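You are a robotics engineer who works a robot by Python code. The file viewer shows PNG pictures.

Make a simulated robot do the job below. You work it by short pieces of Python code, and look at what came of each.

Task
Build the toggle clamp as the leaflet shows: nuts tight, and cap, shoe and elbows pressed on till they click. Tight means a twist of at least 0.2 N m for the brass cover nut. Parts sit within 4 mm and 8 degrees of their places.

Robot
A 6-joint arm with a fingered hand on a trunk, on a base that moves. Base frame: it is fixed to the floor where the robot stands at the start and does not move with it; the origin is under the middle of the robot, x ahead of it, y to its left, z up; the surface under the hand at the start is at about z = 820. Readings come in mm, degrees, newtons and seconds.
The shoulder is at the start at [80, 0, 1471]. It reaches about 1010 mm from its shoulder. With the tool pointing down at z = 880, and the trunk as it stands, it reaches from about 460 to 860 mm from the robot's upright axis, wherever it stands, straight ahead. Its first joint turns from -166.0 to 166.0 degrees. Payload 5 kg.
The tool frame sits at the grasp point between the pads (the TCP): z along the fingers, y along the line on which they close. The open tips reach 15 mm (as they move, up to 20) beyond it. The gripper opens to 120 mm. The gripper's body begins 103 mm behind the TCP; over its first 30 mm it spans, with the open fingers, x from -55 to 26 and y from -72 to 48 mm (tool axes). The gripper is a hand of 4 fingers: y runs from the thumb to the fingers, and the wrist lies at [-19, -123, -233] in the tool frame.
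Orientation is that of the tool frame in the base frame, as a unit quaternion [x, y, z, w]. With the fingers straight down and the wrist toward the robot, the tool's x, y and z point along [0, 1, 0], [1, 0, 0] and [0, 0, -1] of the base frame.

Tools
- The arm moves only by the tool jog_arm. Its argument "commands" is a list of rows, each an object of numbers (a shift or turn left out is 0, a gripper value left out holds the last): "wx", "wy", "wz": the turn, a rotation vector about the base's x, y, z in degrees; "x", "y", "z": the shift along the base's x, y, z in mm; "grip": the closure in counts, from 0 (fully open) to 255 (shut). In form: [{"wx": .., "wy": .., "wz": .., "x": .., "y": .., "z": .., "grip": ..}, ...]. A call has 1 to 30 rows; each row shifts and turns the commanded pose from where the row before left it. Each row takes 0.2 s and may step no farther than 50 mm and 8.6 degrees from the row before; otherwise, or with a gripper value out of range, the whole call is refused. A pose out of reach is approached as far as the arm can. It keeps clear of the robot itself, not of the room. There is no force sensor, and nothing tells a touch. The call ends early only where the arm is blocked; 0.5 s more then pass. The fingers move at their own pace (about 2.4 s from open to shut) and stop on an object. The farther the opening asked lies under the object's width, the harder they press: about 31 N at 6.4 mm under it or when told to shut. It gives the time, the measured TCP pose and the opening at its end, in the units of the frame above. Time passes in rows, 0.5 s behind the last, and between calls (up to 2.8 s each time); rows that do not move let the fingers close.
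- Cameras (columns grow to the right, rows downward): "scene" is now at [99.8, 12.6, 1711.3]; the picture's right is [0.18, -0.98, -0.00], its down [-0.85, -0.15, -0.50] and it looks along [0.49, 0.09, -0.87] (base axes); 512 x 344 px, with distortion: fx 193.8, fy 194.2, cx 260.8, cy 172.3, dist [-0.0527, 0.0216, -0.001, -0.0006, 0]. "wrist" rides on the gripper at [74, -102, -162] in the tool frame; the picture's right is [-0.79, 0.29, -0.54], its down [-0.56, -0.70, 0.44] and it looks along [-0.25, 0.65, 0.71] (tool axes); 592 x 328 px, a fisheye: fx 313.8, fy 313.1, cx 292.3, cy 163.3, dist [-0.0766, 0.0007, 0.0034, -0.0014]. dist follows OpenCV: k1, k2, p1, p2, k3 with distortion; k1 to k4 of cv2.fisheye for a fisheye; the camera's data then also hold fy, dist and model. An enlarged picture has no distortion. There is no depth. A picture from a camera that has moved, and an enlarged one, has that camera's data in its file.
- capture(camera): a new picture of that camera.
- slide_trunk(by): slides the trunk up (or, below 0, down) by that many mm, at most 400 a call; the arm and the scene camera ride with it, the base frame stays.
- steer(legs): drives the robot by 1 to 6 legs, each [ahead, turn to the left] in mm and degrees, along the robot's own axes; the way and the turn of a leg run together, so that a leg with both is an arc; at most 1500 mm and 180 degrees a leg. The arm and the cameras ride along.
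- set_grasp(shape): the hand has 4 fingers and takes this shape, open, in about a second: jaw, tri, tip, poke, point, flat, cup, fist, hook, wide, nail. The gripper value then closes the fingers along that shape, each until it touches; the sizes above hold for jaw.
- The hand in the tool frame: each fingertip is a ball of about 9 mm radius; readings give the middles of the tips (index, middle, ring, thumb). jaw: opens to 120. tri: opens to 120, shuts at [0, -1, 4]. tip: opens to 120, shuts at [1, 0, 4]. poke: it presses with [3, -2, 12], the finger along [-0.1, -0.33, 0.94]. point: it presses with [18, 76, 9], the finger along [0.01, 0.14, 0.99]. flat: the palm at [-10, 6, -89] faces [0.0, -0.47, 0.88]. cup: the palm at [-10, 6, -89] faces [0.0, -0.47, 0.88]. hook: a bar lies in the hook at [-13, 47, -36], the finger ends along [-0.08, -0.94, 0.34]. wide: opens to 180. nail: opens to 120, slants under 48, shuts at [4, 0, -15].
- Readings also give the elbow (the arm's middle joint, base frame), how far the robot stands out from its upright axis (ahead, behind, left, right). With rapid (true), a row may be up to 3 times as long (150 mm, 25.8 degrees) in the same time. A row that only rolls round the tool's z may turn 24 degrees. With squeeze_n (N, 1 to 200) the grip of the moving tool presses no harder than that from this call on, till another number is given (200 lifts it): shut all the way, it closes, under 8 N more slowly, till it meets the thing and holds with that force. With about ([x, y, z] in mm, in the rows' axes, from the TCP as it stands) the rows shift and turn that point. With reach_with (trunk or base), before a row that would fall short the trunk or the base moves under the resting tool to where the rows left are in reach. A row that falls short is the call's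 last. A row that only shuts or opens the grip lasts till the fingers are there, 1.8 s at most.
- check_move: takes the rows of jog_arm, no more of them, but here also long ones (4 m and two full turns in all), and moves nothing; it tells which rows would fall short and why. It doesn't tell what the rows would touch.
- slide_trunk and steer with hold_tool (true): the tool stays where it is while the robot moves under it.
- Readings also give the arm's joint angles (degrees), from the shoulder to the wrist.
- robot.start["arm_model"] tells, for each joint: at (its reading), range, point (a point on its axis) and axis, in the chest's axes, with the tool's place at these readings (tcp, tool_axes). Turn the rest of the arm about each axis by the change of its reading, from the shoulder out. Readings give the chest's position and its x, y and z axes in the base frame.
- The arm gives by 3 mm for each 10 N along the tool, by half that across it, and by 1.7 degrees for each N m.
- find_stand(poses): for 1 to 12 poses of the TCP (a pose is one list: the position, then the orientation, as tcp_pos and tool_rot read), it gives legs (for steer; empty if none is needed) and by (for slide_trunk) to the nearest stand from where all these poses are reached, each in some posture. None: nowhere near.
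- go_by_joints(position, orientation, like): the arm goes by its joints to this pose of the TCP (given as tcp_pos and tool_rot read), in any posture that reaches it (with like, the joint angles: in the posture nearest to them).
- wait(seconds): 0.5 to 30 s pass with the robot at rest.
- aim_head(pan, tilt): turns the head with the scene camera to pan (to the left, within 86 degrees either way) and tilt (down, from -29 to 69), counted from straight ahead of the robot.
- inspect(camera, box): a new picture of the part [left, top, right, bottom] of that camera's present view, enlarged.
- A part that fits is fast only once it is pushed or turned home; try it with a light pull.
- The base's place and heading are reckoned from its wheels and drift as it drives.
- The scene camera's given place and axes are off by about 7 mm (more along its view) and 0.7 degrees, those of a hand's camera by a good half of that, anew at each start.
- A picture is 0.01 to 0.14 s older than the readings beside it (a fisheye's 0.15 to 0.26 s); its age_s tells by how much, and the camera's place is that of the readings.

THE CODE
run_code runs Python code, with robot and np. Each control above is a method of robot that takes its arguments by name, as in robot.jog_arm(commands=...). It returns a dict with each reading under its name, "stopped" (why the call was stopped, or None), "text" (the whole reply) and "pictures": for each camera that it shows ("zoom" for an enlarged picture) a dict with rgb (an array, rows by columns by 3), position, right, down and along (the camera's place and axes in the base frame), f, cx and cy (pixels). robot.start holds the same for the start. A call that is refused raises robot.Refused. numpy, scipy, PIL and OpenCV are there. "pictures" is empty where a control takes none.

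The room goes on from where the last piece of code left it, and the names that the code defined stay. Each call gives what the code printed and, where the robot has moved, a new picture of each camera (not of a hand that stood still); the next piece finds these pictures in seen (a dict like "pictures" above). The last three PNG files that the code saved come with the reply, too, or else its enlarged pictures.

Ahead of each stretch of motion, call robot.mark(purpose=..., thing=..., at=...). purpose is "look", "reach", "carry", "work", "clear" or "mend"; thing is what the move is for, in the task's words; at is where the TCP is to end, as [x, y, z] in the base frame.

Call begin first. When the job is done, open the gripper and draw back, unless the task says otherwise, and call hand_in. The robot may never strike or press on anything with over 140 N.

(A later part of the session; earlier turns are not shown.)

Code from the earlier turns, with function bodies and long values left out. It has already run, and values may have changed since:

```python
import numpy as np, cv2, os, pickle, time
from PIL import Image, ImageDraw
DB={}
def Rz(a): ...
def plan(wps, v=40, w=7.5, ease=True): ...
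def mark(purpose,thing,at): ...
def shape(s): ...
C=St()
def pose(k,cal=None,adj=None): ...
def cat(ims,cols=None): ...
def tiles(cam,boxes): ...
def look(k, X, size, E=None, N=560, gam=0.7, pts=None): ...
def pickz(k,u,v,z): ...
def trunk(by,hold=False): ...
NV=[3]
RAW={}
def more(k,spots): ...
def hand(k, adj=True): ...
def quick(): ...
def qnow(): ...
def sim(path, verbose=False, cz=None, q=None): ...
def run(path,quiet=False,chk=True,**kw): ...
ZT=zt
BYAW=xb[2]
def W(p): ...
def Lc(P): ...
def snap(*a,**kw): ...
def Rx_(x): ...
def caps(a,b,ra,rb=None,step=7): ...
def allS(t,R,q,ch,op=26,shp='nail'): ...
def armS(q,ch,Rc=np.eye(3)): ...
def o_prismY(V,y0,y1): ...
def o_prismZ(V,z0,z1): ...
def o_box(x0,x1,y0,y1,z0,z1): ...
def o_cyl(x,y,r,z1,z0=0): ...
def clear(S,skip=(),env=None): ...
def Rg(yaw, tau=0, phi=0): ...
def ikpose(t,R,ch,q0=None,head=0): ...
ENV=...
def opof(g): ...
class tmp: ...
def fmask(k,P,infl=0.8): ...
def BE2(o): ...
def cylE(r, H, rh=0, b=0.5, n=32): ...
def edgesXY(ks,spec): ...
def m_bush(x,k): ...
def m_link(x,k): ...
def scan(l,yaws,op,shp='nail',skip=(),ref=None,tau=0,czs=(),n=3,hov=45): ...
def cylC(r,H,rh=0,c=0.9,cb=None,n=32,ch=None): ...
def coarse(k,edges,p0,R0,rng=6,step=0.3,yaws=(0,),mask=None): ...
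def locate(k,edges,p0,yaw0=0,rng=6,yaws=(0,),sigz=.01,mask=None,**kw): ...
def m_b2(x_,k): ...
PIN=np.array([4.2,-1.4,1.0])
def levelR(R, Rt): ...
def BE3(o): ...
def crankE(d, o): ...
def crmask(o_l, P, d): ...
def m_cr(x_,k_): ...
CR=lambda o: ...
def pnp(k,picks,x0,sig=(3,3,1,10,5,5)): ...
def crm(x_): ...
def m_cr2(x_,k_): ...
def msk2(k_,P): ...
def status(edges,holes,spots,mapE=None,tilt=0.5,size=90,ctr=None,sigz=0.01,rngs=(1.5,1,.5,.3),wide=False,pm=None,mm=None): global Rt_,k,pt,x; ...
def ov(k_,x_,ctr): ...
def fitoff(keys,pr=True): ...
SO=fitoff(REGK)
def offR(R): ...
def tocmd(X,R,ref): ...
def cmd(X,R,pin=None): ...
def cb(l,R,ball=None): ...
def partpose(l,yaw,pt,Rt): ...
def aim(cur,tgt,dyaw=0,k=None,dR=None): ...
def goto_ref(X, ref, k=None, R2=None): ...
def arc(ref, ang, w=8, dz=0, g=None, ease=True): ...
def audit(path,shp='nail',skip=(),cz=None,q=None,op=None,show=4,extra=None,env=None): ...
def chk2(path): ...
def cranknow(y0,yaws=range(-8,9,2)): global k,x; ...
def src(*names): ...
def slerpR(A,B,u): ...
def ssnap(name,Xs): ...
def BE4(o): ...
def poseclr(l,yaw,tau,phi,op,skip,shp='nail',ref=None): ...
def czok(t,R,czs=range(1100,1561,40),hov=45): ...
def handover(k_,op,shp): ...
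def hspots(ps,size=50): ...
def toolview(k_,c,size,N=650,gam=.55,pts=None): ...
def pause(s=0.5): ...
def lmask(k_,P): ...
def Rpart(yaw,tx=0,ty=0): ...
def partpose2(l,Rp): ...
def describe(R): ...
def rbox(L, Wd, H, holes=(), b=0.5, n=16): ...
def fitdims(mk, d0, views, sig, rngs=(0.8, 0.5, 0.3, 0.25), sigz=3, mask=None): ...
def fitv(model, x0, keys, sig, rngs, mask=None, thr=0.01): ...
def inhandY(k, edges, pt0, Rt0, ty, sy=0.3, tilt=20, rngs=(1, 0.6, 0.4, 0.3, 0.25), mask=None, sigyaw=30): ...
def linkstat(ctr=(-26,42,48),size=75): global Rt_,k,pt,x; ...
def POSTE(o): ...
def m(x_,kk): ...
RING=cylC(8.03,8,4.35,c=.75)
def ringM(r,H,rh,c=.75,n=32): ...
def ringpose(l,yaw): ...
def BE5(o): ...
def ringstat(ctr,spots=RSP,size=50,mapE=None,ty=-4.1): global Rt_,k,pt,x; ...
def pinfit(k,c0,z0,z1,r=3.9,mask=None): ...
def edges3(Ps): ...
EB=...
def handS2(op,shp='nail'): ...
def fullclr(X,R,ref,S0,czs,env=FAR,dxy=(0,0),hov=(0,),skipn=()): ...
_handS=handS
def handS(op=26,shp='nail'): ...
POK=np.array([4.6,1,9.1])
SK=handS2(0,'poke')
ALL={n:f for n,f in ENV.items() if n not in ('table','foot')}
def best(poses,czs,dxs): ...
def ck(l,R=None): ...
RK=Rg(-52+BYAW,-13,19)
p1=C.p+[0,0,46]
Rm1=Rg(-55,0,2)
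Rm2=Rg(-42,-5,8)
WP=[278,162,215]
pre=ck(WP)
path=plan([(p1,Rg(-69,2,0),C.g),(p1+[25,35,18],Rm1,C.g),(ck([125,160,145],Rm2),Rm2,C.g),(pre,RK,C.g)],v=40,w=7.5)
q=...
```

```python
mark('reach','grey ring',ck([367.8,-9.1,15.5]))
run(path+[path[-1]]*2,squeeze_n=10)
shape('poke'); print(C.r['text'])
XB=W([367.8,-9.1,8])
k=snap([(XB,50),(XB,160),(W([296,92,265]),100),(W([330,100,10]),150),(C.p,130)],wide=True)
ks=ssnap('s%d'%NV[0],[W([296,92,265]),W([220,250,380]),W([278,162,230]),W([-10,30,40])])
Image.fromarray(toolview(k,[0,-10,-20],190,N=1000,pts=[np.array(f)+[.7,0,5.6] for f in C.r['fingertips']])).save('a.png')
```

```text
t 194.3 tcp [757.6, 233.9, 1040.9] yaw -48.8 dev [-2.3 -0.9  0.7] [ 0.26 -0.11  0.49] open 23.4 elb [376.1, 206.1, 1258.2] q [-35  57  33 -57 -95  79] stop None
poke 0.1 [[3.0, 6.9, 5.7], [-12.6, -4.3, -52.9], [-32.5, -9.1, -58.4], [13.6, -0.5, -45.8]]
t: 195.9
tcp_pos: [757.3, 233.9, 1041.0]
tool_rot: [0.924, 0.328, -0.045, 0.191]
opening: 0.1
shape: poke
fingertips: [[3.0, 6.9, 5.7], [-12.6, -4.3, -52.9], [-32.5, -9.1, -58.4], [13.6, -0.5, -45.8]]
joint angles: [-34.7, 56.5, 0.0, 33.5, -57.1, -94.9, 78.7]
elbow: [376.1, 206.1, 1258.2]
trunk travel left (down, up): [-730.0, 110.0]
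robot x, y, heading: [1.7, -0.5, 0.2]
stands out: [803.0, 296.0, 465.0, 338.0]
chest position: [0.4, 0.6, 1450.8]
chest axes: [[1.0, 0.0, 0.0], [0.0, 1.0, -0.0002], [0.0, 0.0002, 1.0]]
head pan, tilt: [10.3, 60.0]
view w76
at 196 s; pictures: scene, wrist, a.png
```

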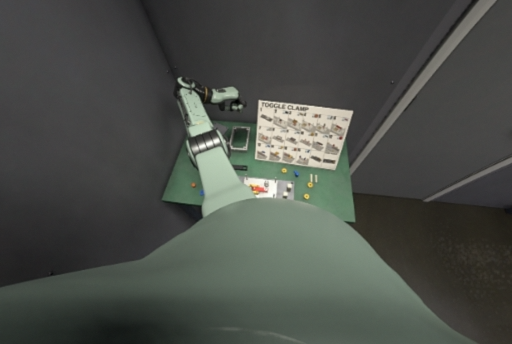

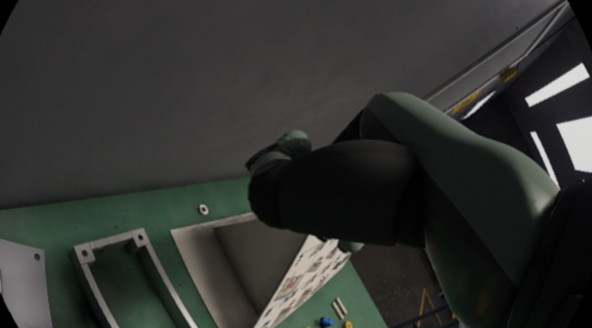

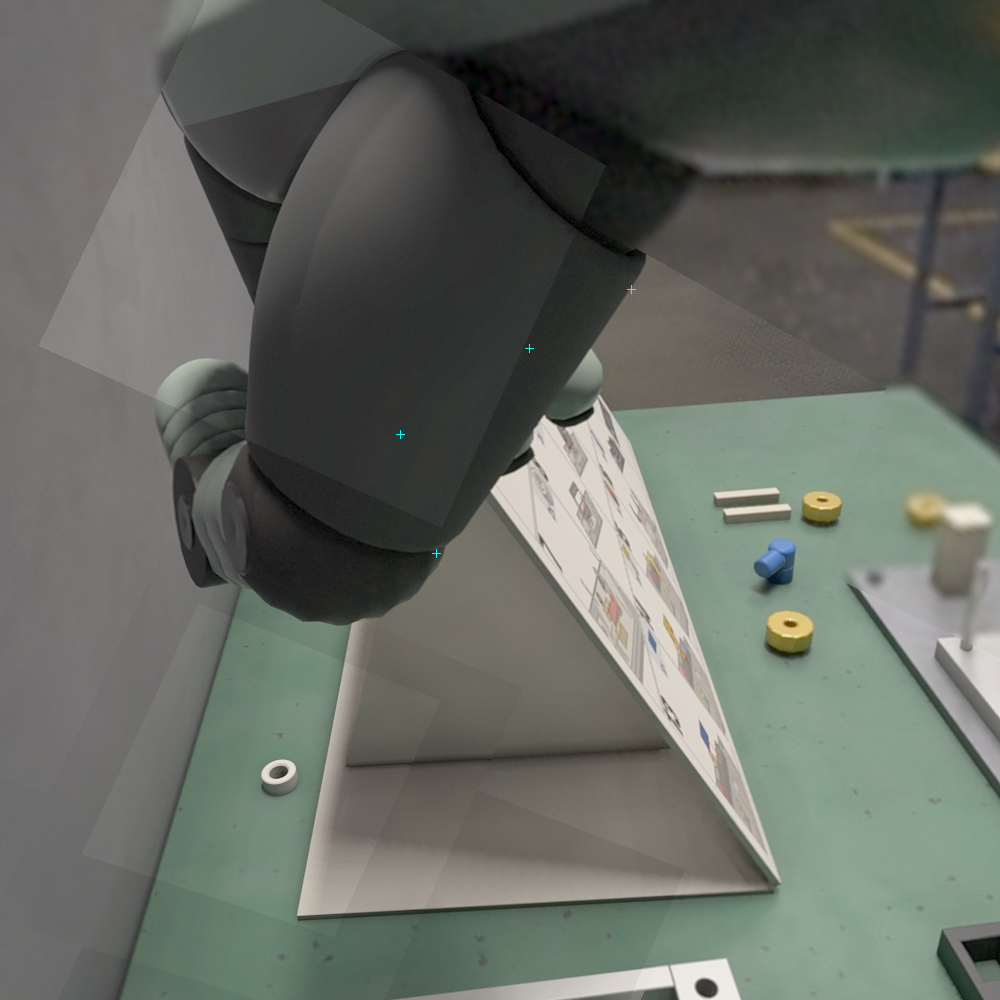

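```python
RAW['scene']=robot.capture(camera='scene')['pictures']['scene']
DB[ks]+=tiles('scene',[[245,92,365,175],[245,130,301,168],[300,135,356,173]])
a=look(k,W([260,40,70]),400,EB,N=750,pts=[XB])
b=look(ks,W([220,-80,130]),520,EB,N=750); c_=look('s49',W([220,-80,130]),520,EB,N=750); d_=look('s0',W([220,-80,130]),520,EB,N=750)
cat([a,b,c_,d_],2).save('a.png')
```

```text
at 196 s; pictures: a.png
```

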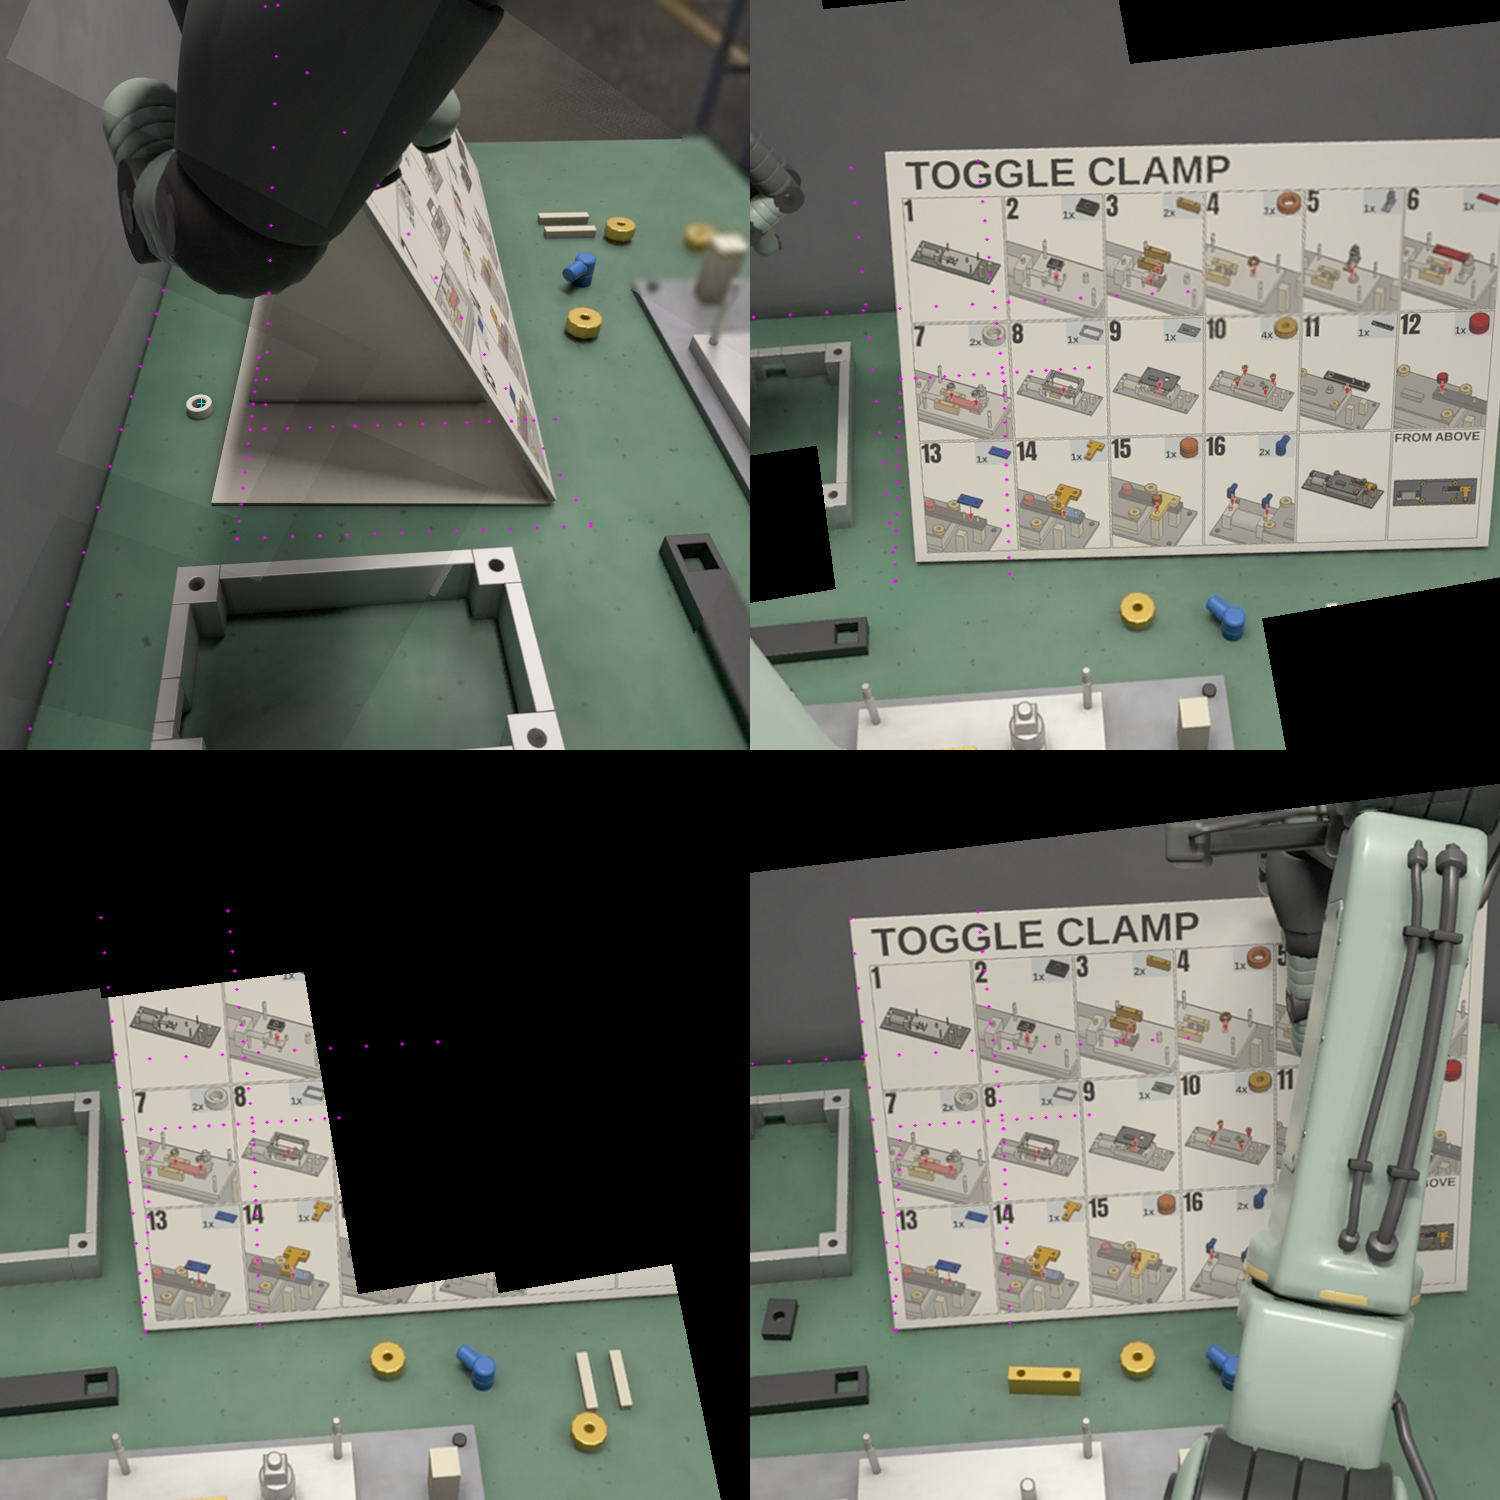

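```python
more(k,[(W([345,70,3]),70),(W([160,72,3]),70),(W([335,-10,3]),70),(W([250,70,3]),150),(W([345,140,30]),60),(W([205,140,30]),60)])
def pk(k_,X,size,uvs,z,N=750):
    look(k_,X,size,None,N=N); return [Lc(pickz(k_,u,v,ZT+z)) for u,v in uvs]
print('foot corners',pk(k,W([260,40,70]),400,[(212,503),(552,503)],1.5))
print('wedge base',pk(k,W([260,40,70]),400,[(249,402),(484,402)],3))
print('ring',pk(k,W([260,40,70]),400,[(199,402)],8))
print('new bottom',pk(ks,W([220,-80,130]),520,[(917-750,561),(1487-750,546)],3),'old',pk('s0',W([220,-80,130]),520,[(896-750,1328-750),(1466-750,1290-750)],3))
print('new top',pk(ks,W([220,-80,130]),520,[(885-750,152),(1490-750,139)],265),'old',pk('s0',W([220,-80,130]),520,[(850-750,919-750),(1260-750,900-750)],265))
```

```text
foot corners [array([352.57,  66.93,   1.5 ]), array([161.76,  75.4 ,   1.5 ])]
wedge base [array([338.54, -14.45,   3.  ]), array([187.25,  -7.74,   3.  ])]
ring [array([369.22, -10.4 ,   8.  ])]
new bottom [array([160.88,  76.78,   3.  ]), array([ 140.53, -341.5 ,    3.  ])] old [array([146.63,  91.83,   3.  ]), array([ 146.02, -327.26,    3.  ])]
new top [array([309.06,  70.09, 265.  ]), array([ 290.32, -327.68,  265.  ])] old [array([295.21,  92.1 , 265.  ]), array([ 292.39, -174.72,  265.  ])]
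at 196 s; pictures: 1001_zoom.png, 1002_zoom.png, 1003_zoom.png
```

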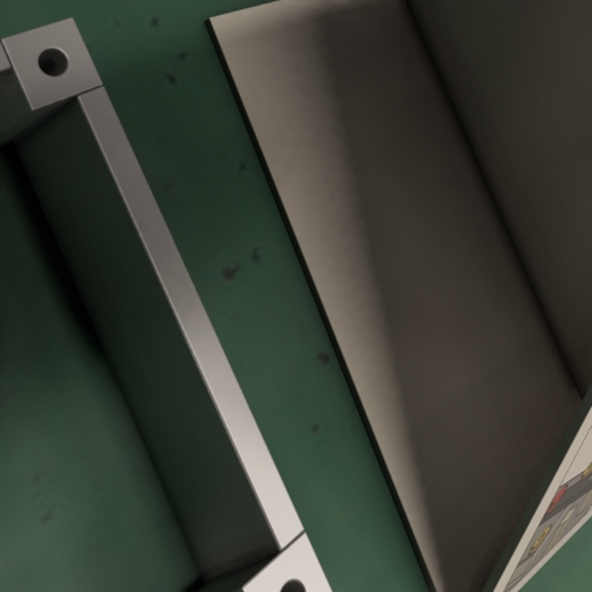

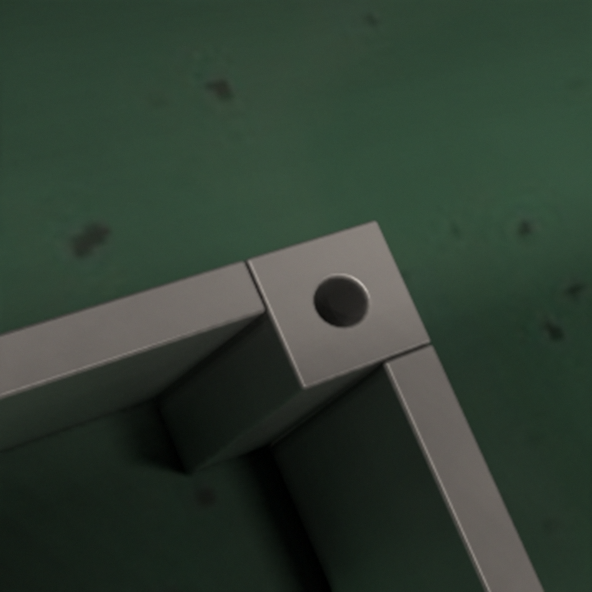

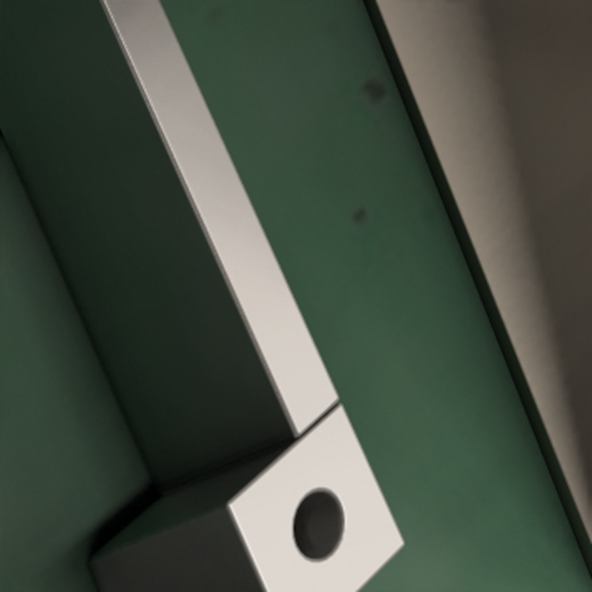

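```python
ENV0={n:ENV[n] for n in ('board','wedge','foot')}
def moved(f,a=np.array([146.6,91.8,0]),b=np.array([161.2,76.3,0]),ang=-2.65): return lambda P: f((P-b)@Rz(ang)+a)
for n in ENV0: ENV[n]=moved(ENV0[n])
FAR={n:ENV[n] for n in ('wall','board','wedge','frame','lwall','cover')}; ALL={n:f for n,f in ENV.items() if n not in ('table','foot')}
pause()
k=snap([(XB,50),(XB,160),(C.p,130)],wide=True); print(C.r['fingertips'])
ks=ssnap('s%d'%NV[0],[C.p+[0,0,40],W([220,250,380])])
t,R=hand(k)
S=allS(t,R,None,None,0,'poke'); ch=np.array(C.r['chest position']); S.update(armS(qnow(),ch+SO[:3])); S['wrist2']=caps(t+R@[-19,-123,-233],t+R@[-19,-80,-176],48,38,15)
def sphE(k_,S,names):
    o=pose(k_)[0]; E=[]
    for n in names:
        for s in S[n]:
            a=s[:3]-o; a/=np.linalg.norm(a); u=np.cross(a,[0,0,1]); u/=np.linalg.norm(u); v=np.cross(a,u); an=np.linspace(0,2*np.pi,30)[:,None]
            P=s[:3]+s[3]*(np.cos(an)*u+np.sin(an)*v); E.append((P,P))
    return E
Image.fromarray(toolview(k,[0,-10,-20],190,N=900,pts=[np.array(f)+[.7,0,5.6] for f in C.r['fingertips']])).save('a.png')
cat([look(ks,t+R@[0,-60,-120],400,None,N=750),look(ks,t+R@[0,-60,-120],400,sphE(ks,S,S.keys()),N=750)]).save('b.png')
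```

```text
t 196.4 tcp [757.4, 233.8, 1040.9] yaw -48.8 dev [-2.5 -1.   0.7] [ 0.26 -0.11  0.49] open 0.1 elb [376.1, 206.1, 1258.2] q [-35  56  34 -57 -95  79] stop None
view w77
[[4.2, 1.2, 3.7], [-12.5, -4.7, -55.8], [-32.2, -8.3, -64.8], [8.7, -4.3, -48.8]]
at 196 s; pictures: scene, wrist, a.png, b.png
```

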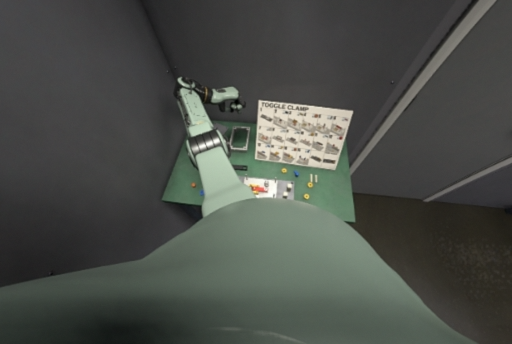

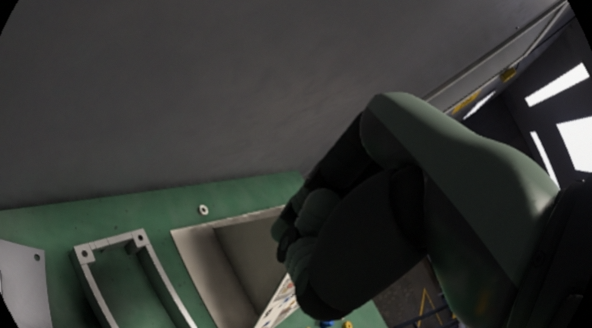

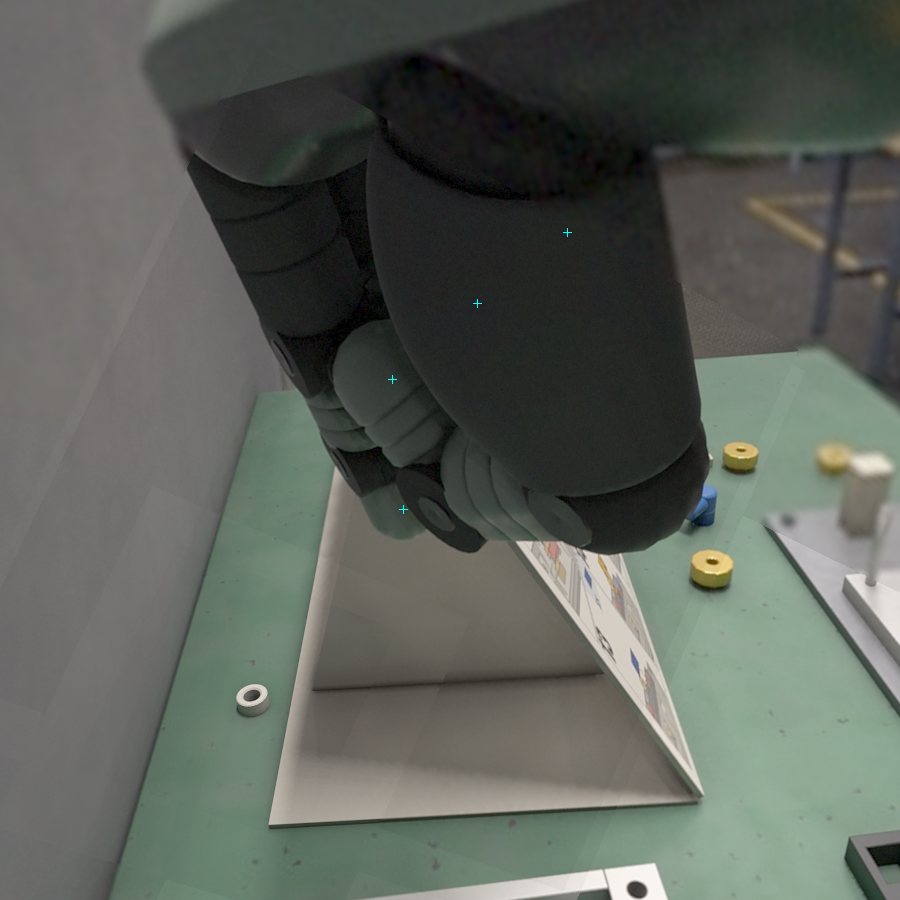

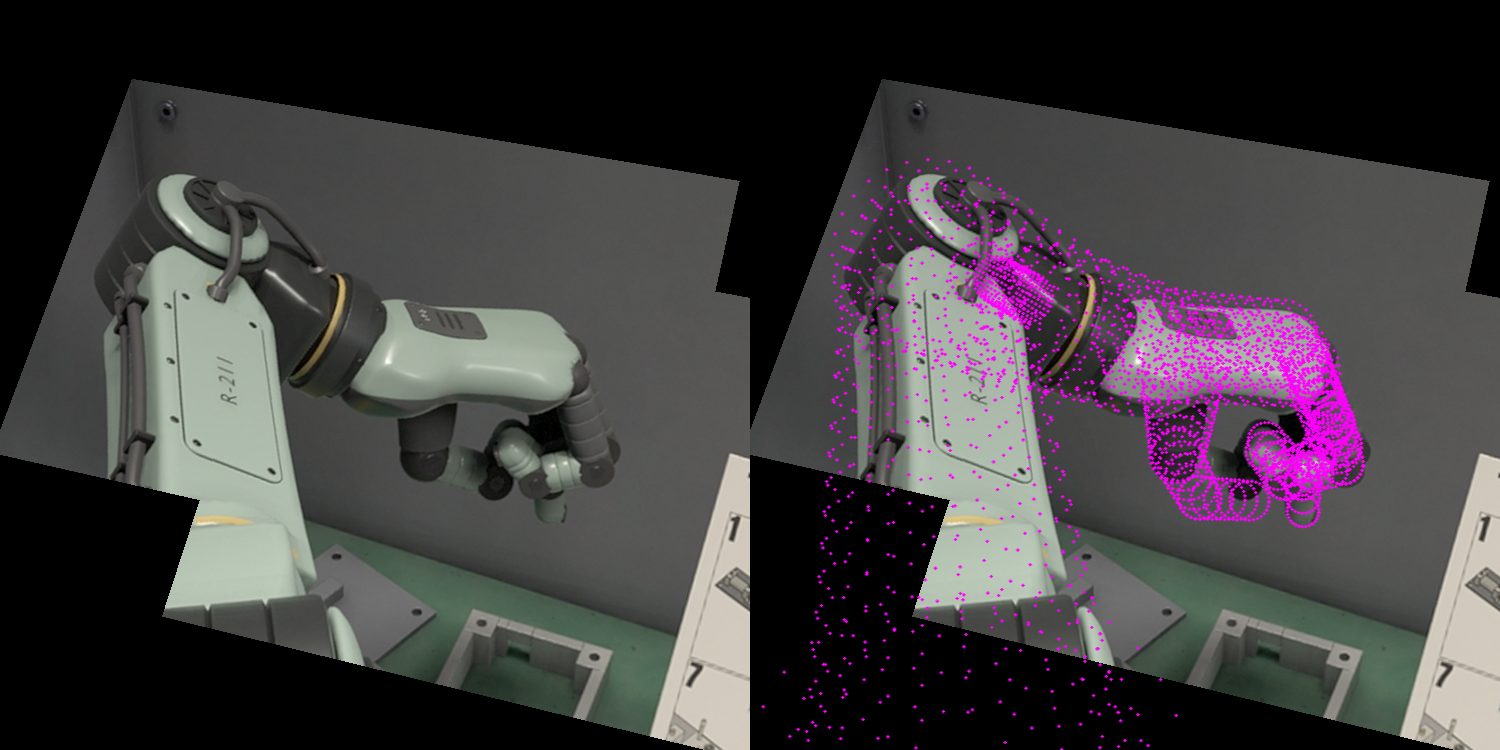

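```python
def handS(op=26,shp='nail'):
    S=_handS(0,'tip') if shp=='poke' else _handS(op,shp)
    S['mid']=np.vstack([caps((-11.5,-4,-52),(-12,4,-32),9.5),caps((-12,4,-32),(-13,36,-34),9.5,10.5),caps((-13,36,-34),(-10,32,-92),10.5,13)])
    S['ring']=np.vstack([caps((-33,-8,-60),(-32,-3,-39),9.5),caps((-32,-3,-39),(-36,31,-38),9.5,10.5),caps((-36,31,-38),(-34,28,-92),10.5,13)])
    if shp=='poke':
        S['index']=np.vstack([caps(POK,(6.3,7,-8),9,10),caps((6.3,7,-8),(7,36,-36),10,11),caps((7,36,-36),(12,32,-92),11,13)])
        S['thumb']=np.vstack([caps((9,-4,-43),(5,-22,-33),11,12),caps((5,-22,-33),(0,-50,-55),12,15),caps((0,-50,-55),(0,-32,-105),15,22)])
    return S
POK=np.array([4.7,1.2,9.2]); SK=handS2(0,'poke'); S0=handS2(26)
RBn=np.array([368.5,-9.7])
for pos in (RBn,(370,10),(370,25),(370,40),(370,55)):
    res=[]
    for yaw in range(-90,-29,4):
        for tau in (-15,-10,-5,0,5,10,15):
            R=Rg(yaw+BYAW,tau,3); r=fullclr(W([*pos,0]),R,PIN,S0,()); res.append((r[0],yaw,tau))
    res.sort(reverse=True); out=[]
    for _,yaw,tau in res[:6]:
        r=fullclr(W([*pos,0]),Rg(yaw+BYAW,tau,3),PIN,S0,(1150,),env=ALL,hov=(0,30)); out.append((r[0],yaw,tau,r[2]))
    out.sort(key=lambda r:-r[0]); print(pos,out[:2])
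res=[]
for yaw in range(-85,-39,5):
    for tau in (-20,-15,-10,-5,0,5,10):
        for phi in (10,15,20,25,30):
            R=Rg(yaw+BYAW,tau,phi); r=[fullclr(W([*pos,z]),R,POK,SK,()) for pos,z in ((RBn,15.5),(RBn,28),((370,45),15.5))]
            res.append((min(a[0] for a in r),yaw,tau,phi))
res.sort(reverse=True)
for _,yaw,tau,phi in res[:14]:
    R=Rg(yaw+BYAW,tau,phi); print(_,yaw,tau,phi,[(lambda r:(r[2][:2],r[3][2]) if r[1] else None)(fullclr(W([*pos,15.5]),R,POK,SK,(1150,),env=ALL,hov=(0,20))) for pos in (RBn,(370,45))])
```

```text
[368.5  -9.7] [(-4.2, -62, -10, [(-4.2, 'cam', 'wall'), (1.8, 'wrist', 'board'), (6.8, 'ring', 'wedge')]), (-5.6, -58, -15, [(-5.6, 'palm', 'wall'), (11.4, 'ring', 'wedge'), (12.5, 'wrist', 'board')])]
(370, 10) [(-2.2, -54, -10, [(-2.2, 'index', 'wall'), (4.4, 'wrist', 'board'), (11.8, 'ring', 'wedge')]), (-3.3, -66, -5, [(-3.3, 'cam', 'wall'), (6.4, 'ring', 'wedge'), (8.6, 'wrist', 'board')])]
(370, 25) [(6.9, -62, -5, [(6.9, 'index', 'wall'), (12.2, 'ring', 'wedge'), (17.9, 'wrist', 'board')]), (0.6, -70, 0, [(0.6, 'cam', 'wall'), (4.4, 'ring', 'wedge'), (17.1, 'wrist', 'board')])]
(370, 40) [(10.4, -66, 0, [(10.4, 'cam', 'wall'), (10.5, 'ring', 'wedge'), (21.2, 'palm', 'board')]), (10.2, -62, 0, [(10.2, 'index', 'wall'), (12.6, 'ring', 'wedge'), (15.3, 'palm', 'board')])]
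(370, 55) [(15.0, -66, 5, [(15.0, 'thumb', 'frame'), (16.8, 'ring', 'wedge'), (17.0, 'index', 'wall')]), (13.4, -70, 5, [(13.4, 'thumb', 'frame'), (15.2, 'cam', 'wall'), (17.1, 'ring', 'wedge')])]
13.6 -60 -10 20 [([(6.6, 'ring', 'wedge'), (18.4, 'index', 'wall')], np.float64(28.0)), None]
12.9 -50 -15 25 [([(7.0, 'ring', 'wedge'), (20.1, 'index', 'wall')], np.float64(40.0)), ([(12.9, 'thumb', 'frame'), (18.6, 'index', 'wall')], np.float64(23.0))]
12.1 -45 -20 25 [([(9.9, 'ring', 'wedge'), (16.1, 'index', 'wall')], np.float64(40.0)), ([(12.1, 'thumb', 'frame'), (14.6, 'index', 'wall')], np.float64(20.0))]
11.4 -60 -10 25 [([(5.9, 'ring', 'wedge'), (22.9, 'index', 'wall')], np.float64(28.0)), None]
11.0 -55 -15 20 [([(9.8, 'ring', 'wedge'), (12.5, 'index', 'wall')], np.float64(24.0)), None]
10.9 -55 -15 25 [([(9.4, 'ring', 'wedge'), (17.5, 'index', 'wall')], np.float64(25.0)), None]
10.1 -55 -10 25 [([(4.2, 'ring', 'wedge'), (17.6, 'palm', 'board')], np.float64(42.0)), ([(13.3, 'thumb', 'frame'), (22.3, 'index', 'wall')], np.float64(26.0))]
10.0 -65 -5 20 [([(3.2, 'ring', 'wedge'), (18.6, 'palm', 'board')], np.float64(31.0)), None]
9.9 -50 -20 25 [([(12.2, 'ring', 'wedge'), (12.9, 'index', 'wall')], np.float64(23.0)), None]
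9.3 -60 -15 25 [None, None]
8.8 -40 -20 30 [([(-0.9, 'fore', 'sNL'), (6.4, 'ring', 'wedge')], np.float64(50.0)), ([(9.6, 'thumb', 'frame'), (19.6, 'index', 'wall')], np.float64(40.0))]
8.6 -45 -20 20 [([(10.1, 'index', 'wall'), (11.8, 'ring', 'wedge')], np.float64(38.0)), None]
8.3 -55 -20 25 [None, None]
8.3 -65 -5 25 [([(2.2, 'ring', 'wedge'), (24.6, 'cam', 'wall')], np.float64(30.0)), None]
at 196 s; pictures: none, as the robot has not moved
```

```python
def optpose(ls,ref,S,x0,bounds,cz=1150,hov=(0,),env=None,wall_bonus=0):
    from scipy.optimize import minimize
    def f(v):
        R=Rg(v[0]+BYAW,v[1],v[2]); rs=[fullclr(W(l),R,ref,S,(cz,),env=env or ALL,hov=hov) for l in ls]
        return -min(r[0] if r[0]>-90 else -30 for r in rs)
    best=None
    for s in x0:
        o=minimize(f,s,method='Nelder-Mead',bounds=bounds,options=dict(maxfev=70,initial_simplex=np.array([s,np.add(s,[4,0,0]),np.add(s,[0,4,0]),np.add(s,[0,0,-3])])))
        if best is None or o.fun<best.fun: best=o
    R=Rg(best.x[0]+BYAW,best.x[1],best.x[2]); print(np.round(best.x,1),-best.fun)
    for l in ls: print('    ',l,fullclr(W(l),R,ref,S,(cz,),env=env or ALL,hov=hov)[2:])
    return best.x
for ph in (15,20,25):
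    optpose([[*RBn,15.5],[*RBn,28]],POK,SK,[[-52,-15,ph],[-45,-20,ph]],[(-90,-30),(-30,15),(ph-4,ph)],cz=1140)
optpose([[370,50,15.5]],POK,SK,[[-52,-10,20]],[(-90,-30),(-30,15),(15,25)],cz=1140)
for pos in ((370,25),(370,40),(370,50),(366,55)):
    optpose([[*pos,0],[*pos,25]],PIN,S0,[[-62,-3,3]],[(-90,-30),(-10,8),(0,4)],cz=1140)
```

```text
[-56.8 -13.   14.9] 9.8
     [np.float64(368.5), np.float64(-9.7), 15.5] ([(9.8, 'index', 'wall'), (9.8, 'ring', 'wedge'), (18.7, 'wrist', 'board')], array([-18.,  70.,  25., -53., -89.,  67.]))
     [np.float64(368.5), np.float64(-9.7), 28] ([(9.8, 'index', 'wall'), (13.1, 'ring', 'wedge'), (13.9, 'wrist', 'board')], array([-18.,  70.,  27., -53., -91.,  65.]))
[-42.5 -20.1  20. ] 11.4
     [np.float64(368.5), np.float64(-9.7), 15.5] ([(11.4, 'index', 'wall'), (11.4, 'ring', 'wedge'), (15.4, 'wrist', 'board')], array([-19.,  60.,  44., -58., -86.,  50.]))
     [np.float64(368.5), np.float64(-9.7), 28] ([(11.4, 'index', 'wall'), (11.6, 'wrist', 'board'), (14.6, 'ring', 'wedge')], array([-19.,  60.,  45., -58., -87.,  49.]))
[-37.8 -26.   24.7] 13.1
     [np.float64(368.5), np.float64(-9.7), 15.5] ([(13.1, 'ring', 'wedge'), (13.2, 'index', 'wall'), (13.5, 'elbow', 'sNL')], array([-21.,  58.,  43., -64., -84.,  49.]))
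     [np.float64(368.5), np.float64(-9.7), 28] ([(13.2, 'index', 'wall'), (15.2, 'elbow', 'sNL'), (16.0, 'ring', 'wedge')], array([-21.,  59.,  44., -64., -85.,  48.]))
[-60.7   0.7  15. ] 25.5
     [370, 50, 15.5] ([(25.5, 'palm', 'board'), (25.5, 'thumb', 'frame'), (25.8, 'index', 'wall')], array([-22.,  61.,  44., -51., -91.,  72.]))
[-62.9  -3.7   4. ] 8.9
     [370, 25, 0] ([(8.9, 'index', 'wall'), (10.8, 'ring', 'wedge'), (17.3, 'wrist', 'board')], array([-17.,  71.,  25., -41., -89.,  74.]))
     [370, 25, 25] ([(8.9, 'index', 'wall'), (8.9, 'palm', 'board'), (16.9, 'ring', 'wedge')], array([-17.,  71.,  29., -41., -92.,  72.]))
[-64.5  -0.9   3.9] 12.0
     [370, 40, 0] ([(12.0, 'index', 'wall'), (12.1, 'ring', 'wedge'), (22.7, 'palm', 'board')], array([-18.,  69.,  29., -40., -90.,  76.]))
     [370, 40, 25] ([(12.0, 'index', 'wall'), (14.0, 'palm', 'board'), (18.3, 'ring', 'wedge')], array([-18.,  70.,  32., -40., -93.,  74.]))
[-66.    1.9   3.8] 15.2
     [370, 50, 0] ([(15.2, 'index', 'wall'), (15.3, 'ring', 'wedge'), (18.6, 'thumb', 'frame')], array([-19.,  67.,  33., -40., -91.,  78.]))
     [370, 50, 25] ([(15.2, 'index', 'wall'), (16.4, 'palm', 'board'), (20.1, 'ring', 'wedge')], array([-19.,  68.,  36., -40., -94.,  76.]))
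[-64.4   0.4   1.6] 15.5
     [366, 55, 0] ([(15.5, 'thumb', 'frame'), (16.0, 'index', 'wall'), (17.2, 'ring', 'wedge')], array([-19.,  68.,  33., -38., -92.,  76.]))
     [366, 55, 25] ([(15.5, 'palm', 'board'), (16.0, 'index', 'wall'), (21.5, 'ring', 'wedge')], array([-19.,  69.,  35., -38., -94.,  74.]))
at 196 s; pictures: none, as the robot has not moved
```

```python
trunk(-305,hold=True); print(C.r['text']); quick()
```

```text
t 201.6 tcp [757.4, 233.4, 1040.9] yaw -48.8 dev [-2.5 -1.4  0.7] [ 0.26 -0.11  0.49] open 0.1 elb [406.7, 231.0, 1058.8] q [ -35   72   53  -65 -112   48] stop None
chest [0.2, 0.0, 1146.9] -303.89999999999986
t: 201.6
tcp_pos: [757.4, 233.4, 1040.9]
tool_rot: [0.924, 0.328, -0.045, 0.191]
opening: 0.1
shape: poke
fingertips: [[4.2, 1.2, 3.7], [-12.5, -4.7, -55.8], [-32.2, -8.3, -64.8], [8.7, -4.3, -48.8]]
joint angles: [-34.7, 72.0, 0.0, 52.7, -64.6, -112.2, 47.6]
elbow: [406.7, 231.0, 1058.8]
trunk travel left (down, up): [-425.0, 415.0]
robot x, y, heading: [1.7, -0.5, 0.2]
stands out: [803.0, 296.0, 461.0, 338.0]
chest position: [0.2, 0.0, 1146.9]
chest axes: [[1.0, 0.0, -0.0002], [0.0, 1.0, -0.0001], [0.0002, 0.0001, 1.0]]
head pan, tilt: [10.3, 60.0]
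  hand [ 757.33  233.33 1041.45] dev [-2.55 -1.47  1.22] [ 0.1  -0.1   0.39] tips [4.2, 1.2, 3.7] [8.7, -4.3, -48.8]
at 202 s; pictures: scene, wrist
```

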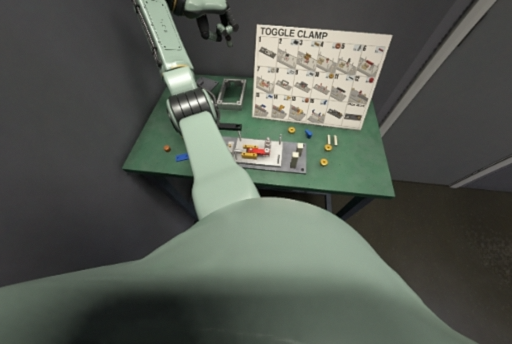

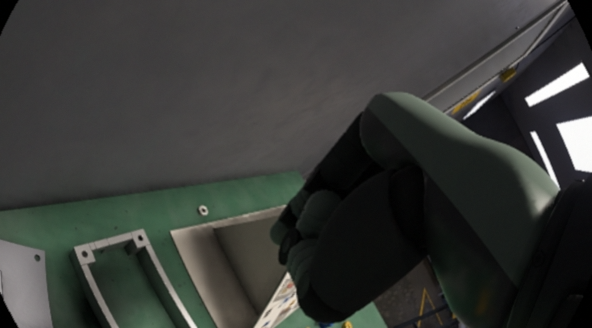

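```python
ks=ssnap('s77b',[W([-10,30,40]),W([-10,-90,40]),W([275,180,15]),W([100,170,5])])
RK=Rg(-47+BYAW,-17.5,19.5)
path=plan([(ck([335,135,90]),RK,0),(ck([360,80,55]),RK,0),(ck([367,35,38]),RK,0)],v=24)
audit(path,'poke',show=6); print(chk2(path))
run(path+[path[-1]]*3)
XB=W([*RBn,8])
k=snap([(XB,36),(XB,110),(W([339,-14,30]),100),(W([350,60,3]),70),(C.p,60),(W([417,0,0]),100)],wide=True)
x,xt,Es=locate(k,RING,XB,0,rng=4)
t,R=hand(k); print(Lc(t+R@POK))
EB2=[(Lc(P)-[146.6,91.8,0],T) for P,T in EB[:5]]; EB2=[(W(P@Rz(-2.65).T+[161.2,76.3,0]),T) for P,T in EB2]+EB[5:]
cat([look(k,XB+[0,10,15],170,EB2+Es,N=750,pts=[t+R@POK]),toolview(k,POK,50,N=750,pts=[POK],gam=.45)]).save('a.png')
```

```text
margins [129.6  51.4  24.5 100.1   4.  109.3] err 0.02 max step [1.6 2.5 5.3 1.  2.9 2.8]
rows 13 [(13.3, 'index', 'wall', 12), (29.0, 'index', 'table', 12), (30.4, 'index', 'foot', 12), (32.6, 'palm', 'board', 12), (38.0, 'index', 'frame', 7), (39.8, 'ring', 'wedge', 12)]
every row is in reach
t 204.9 tcp [851.7, 111.7, 864.2] yaw -43.7 dev [-3.3 -0.7  0.7] [ 0.29 -0.12  0.59] open 0.1 elb [434.8, 148.1, 1006.9] q [-23  65  37 -58 -90  57] stop None
view w78
x [861.08  68.62 824.41  -0.     0.    -0.  ] sd [ 0.08  0.08  0.01 30.    0.    0.  ]
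  w78 41/108 med 0.06
  local [368.49  -9.54   8.  ] yaw -2.81 tool [-8.13 20.56 55.25]
[365.59  31.24  39.45]
at 205 s; pictures: scene, wrist, a.png
```

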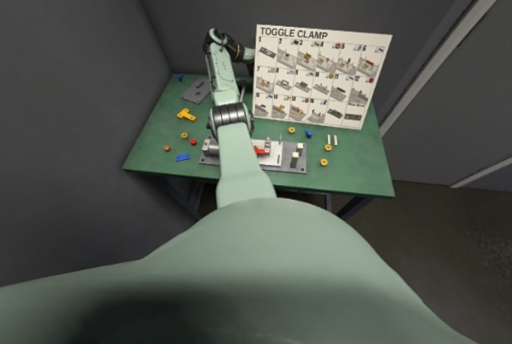

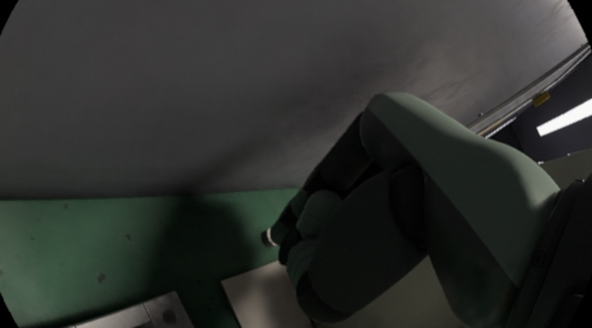

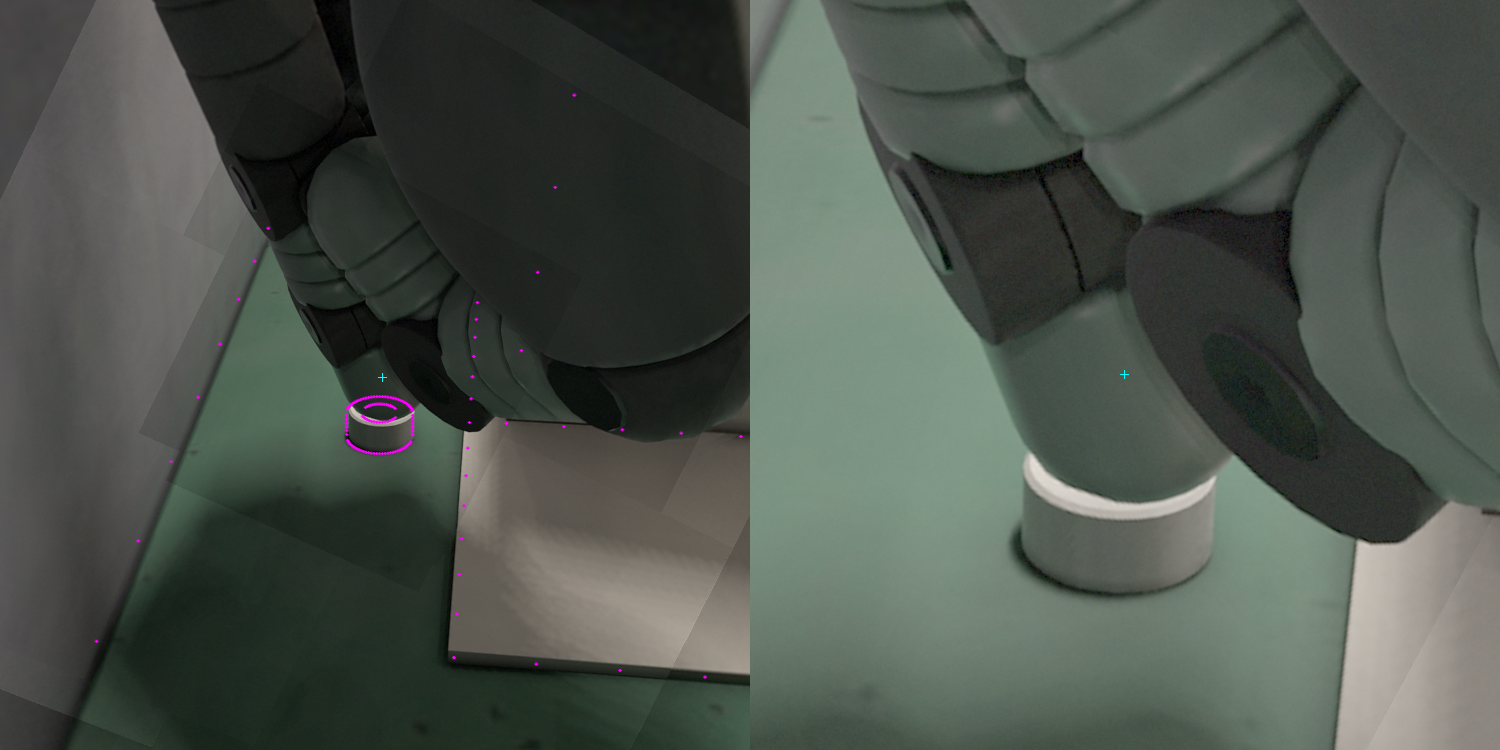

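```python
POK=np.array([4.05,0.75,9.2]); XB=x[:3].copy()
p,R=goto_ref(XB+[0,0,15],POK,k); print(p-C.p)
path=plan([(p+[0,8,4],R,0),(p,R,0)],v=12); audit(path,'poke',show=4)
run(path+[path[-1]]*3)
k=snap([(XB,36),(XB,110),(W([339,-14,30]),100),(W([350,60,3]),70),(C.p,60)],wide=False)
pm=lambda k_,P: np.ones(len(P),bool)
x,xt,Es=locate(k,RING,XB,0,rng=3,mask=pm)
t,R=hand(k); print(Lc(t+R@POK),C.r['fingertips'])
cat([look(k,XB+[0,10,15],170,EB2+Es,N=750,pts=[t+R@POK]),look(k,XB+[0,0,5],50,Es,N=750,pts=[t+R@POK],gam=.45)]).save('a.png')
```

```text
[  5.68 -40.48 -16.48]
margins [141.6  58.   31.7 105.9  26.  113.3] err 0.00 max step [0.8 0.9 1.2 0.2 0.5 0.7]
rows 5 [(9.4, 'index', 'wall', 3), (12.6, 'index', 'table', 4), (15.1, 'ring', 'wedge', 4), (19.1, 'wrist', 'board', 4)]
t 206.6 tcp [857.8, 71.3, 848.0] yaw -43.7 dev [-2.9 -0.6  1. ] [ 0.29 -0.12  0.59] open 0.1 elb [431.8, 126.8, 985.7] q [-20  61  41 -57 -88  55] stop None
view w79
x [861.04  68.3  824.41  -0.    -0.    -0.  ] sd [ 0.04  0.06  0.01 30.    0.    0.  ]
  w79 107/108 med 0.09
  local [368.43  -9.87   8.  ] yaw -2.82 tool [ 7.73 -3.92 22.56]
[368.61  -9.41  22.61] [[4.2, 1.2, 3.7], [-12.5, -4.7, -55.8], [-32.2, -8.3, -64.8], [8.7, -4.3, -48.8]]
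at 207 s; pictures: scene, wrist, a.png
```

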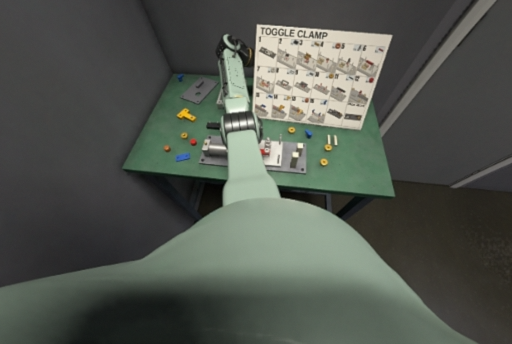

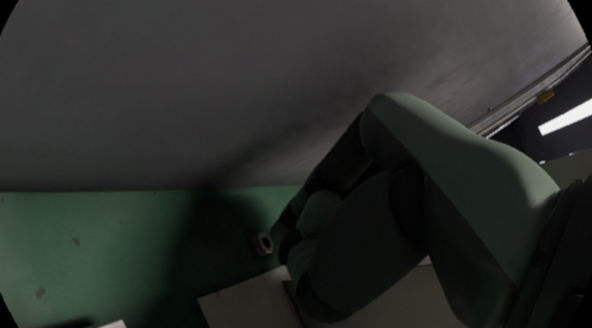

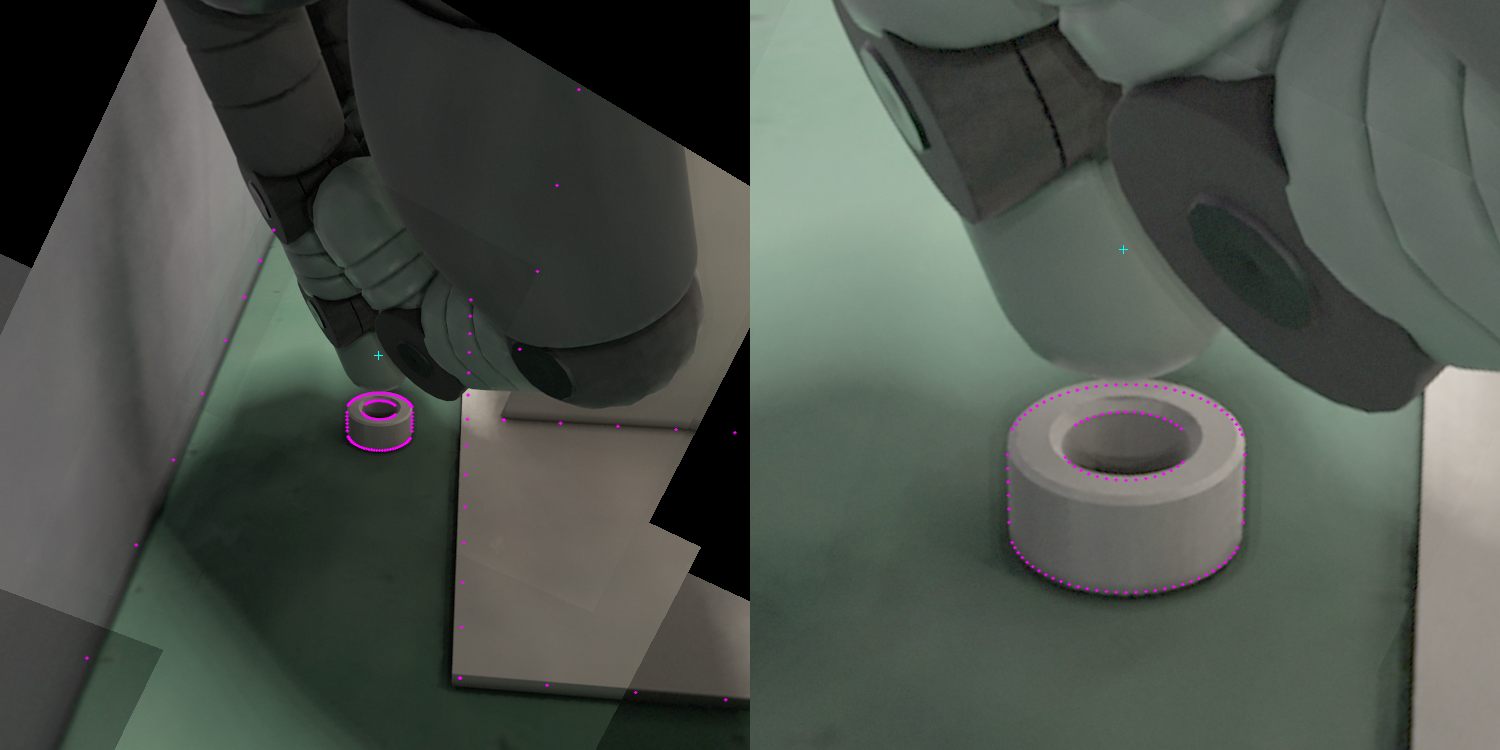

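```python
p0=C.p+[0,0,-9.0]; d=Rz(BYAW)@[0.0,1,0]
mark('work','grey ring',p0+d*62)
pa=[(C.p+[0,0,-dz],C.R,0) for dz in (3,6,8,9,9)]+[(p0+d*s,C.R,0) for s in (3,8,13,18,18,18,18)]
run(pa)
XB2=XB+d*18
k=snap([(XB2,40),(XB2,110),(W([350,60,3]),70)],wide=False)
t,R=hand(k); print(Lc(t+R@POK),C.r['fingertips'])
cat([look(k,XB2+[0,10,15],170,EB2,N=750,pts=[t+R@POK]),look(k,XB2+[0,0,5],50,None,N=750,pts=[t+R@POK,XB2],gam=.45)]).save('a.png')
```

```text
t 209.3 tcp [856.2, 89.0, 840.8] yaw -44.1 dev [-3.6 -0.8  2.8] [ 0.22 -0.35  0.27] open 0.1 elb [434.2, 133.8, 996.5] q [-21  63  36 -58 -87  58] stop None
view w80
[368.53   8.62  15.25] [[4.2, 1.2, 3.7], [-12.5, -4.7, -55.8], [-32.2, -8.3, -64.8], [8.7, -4.3, -48.8]]
at 210 s; pictures: scene, wrist, a.png
```

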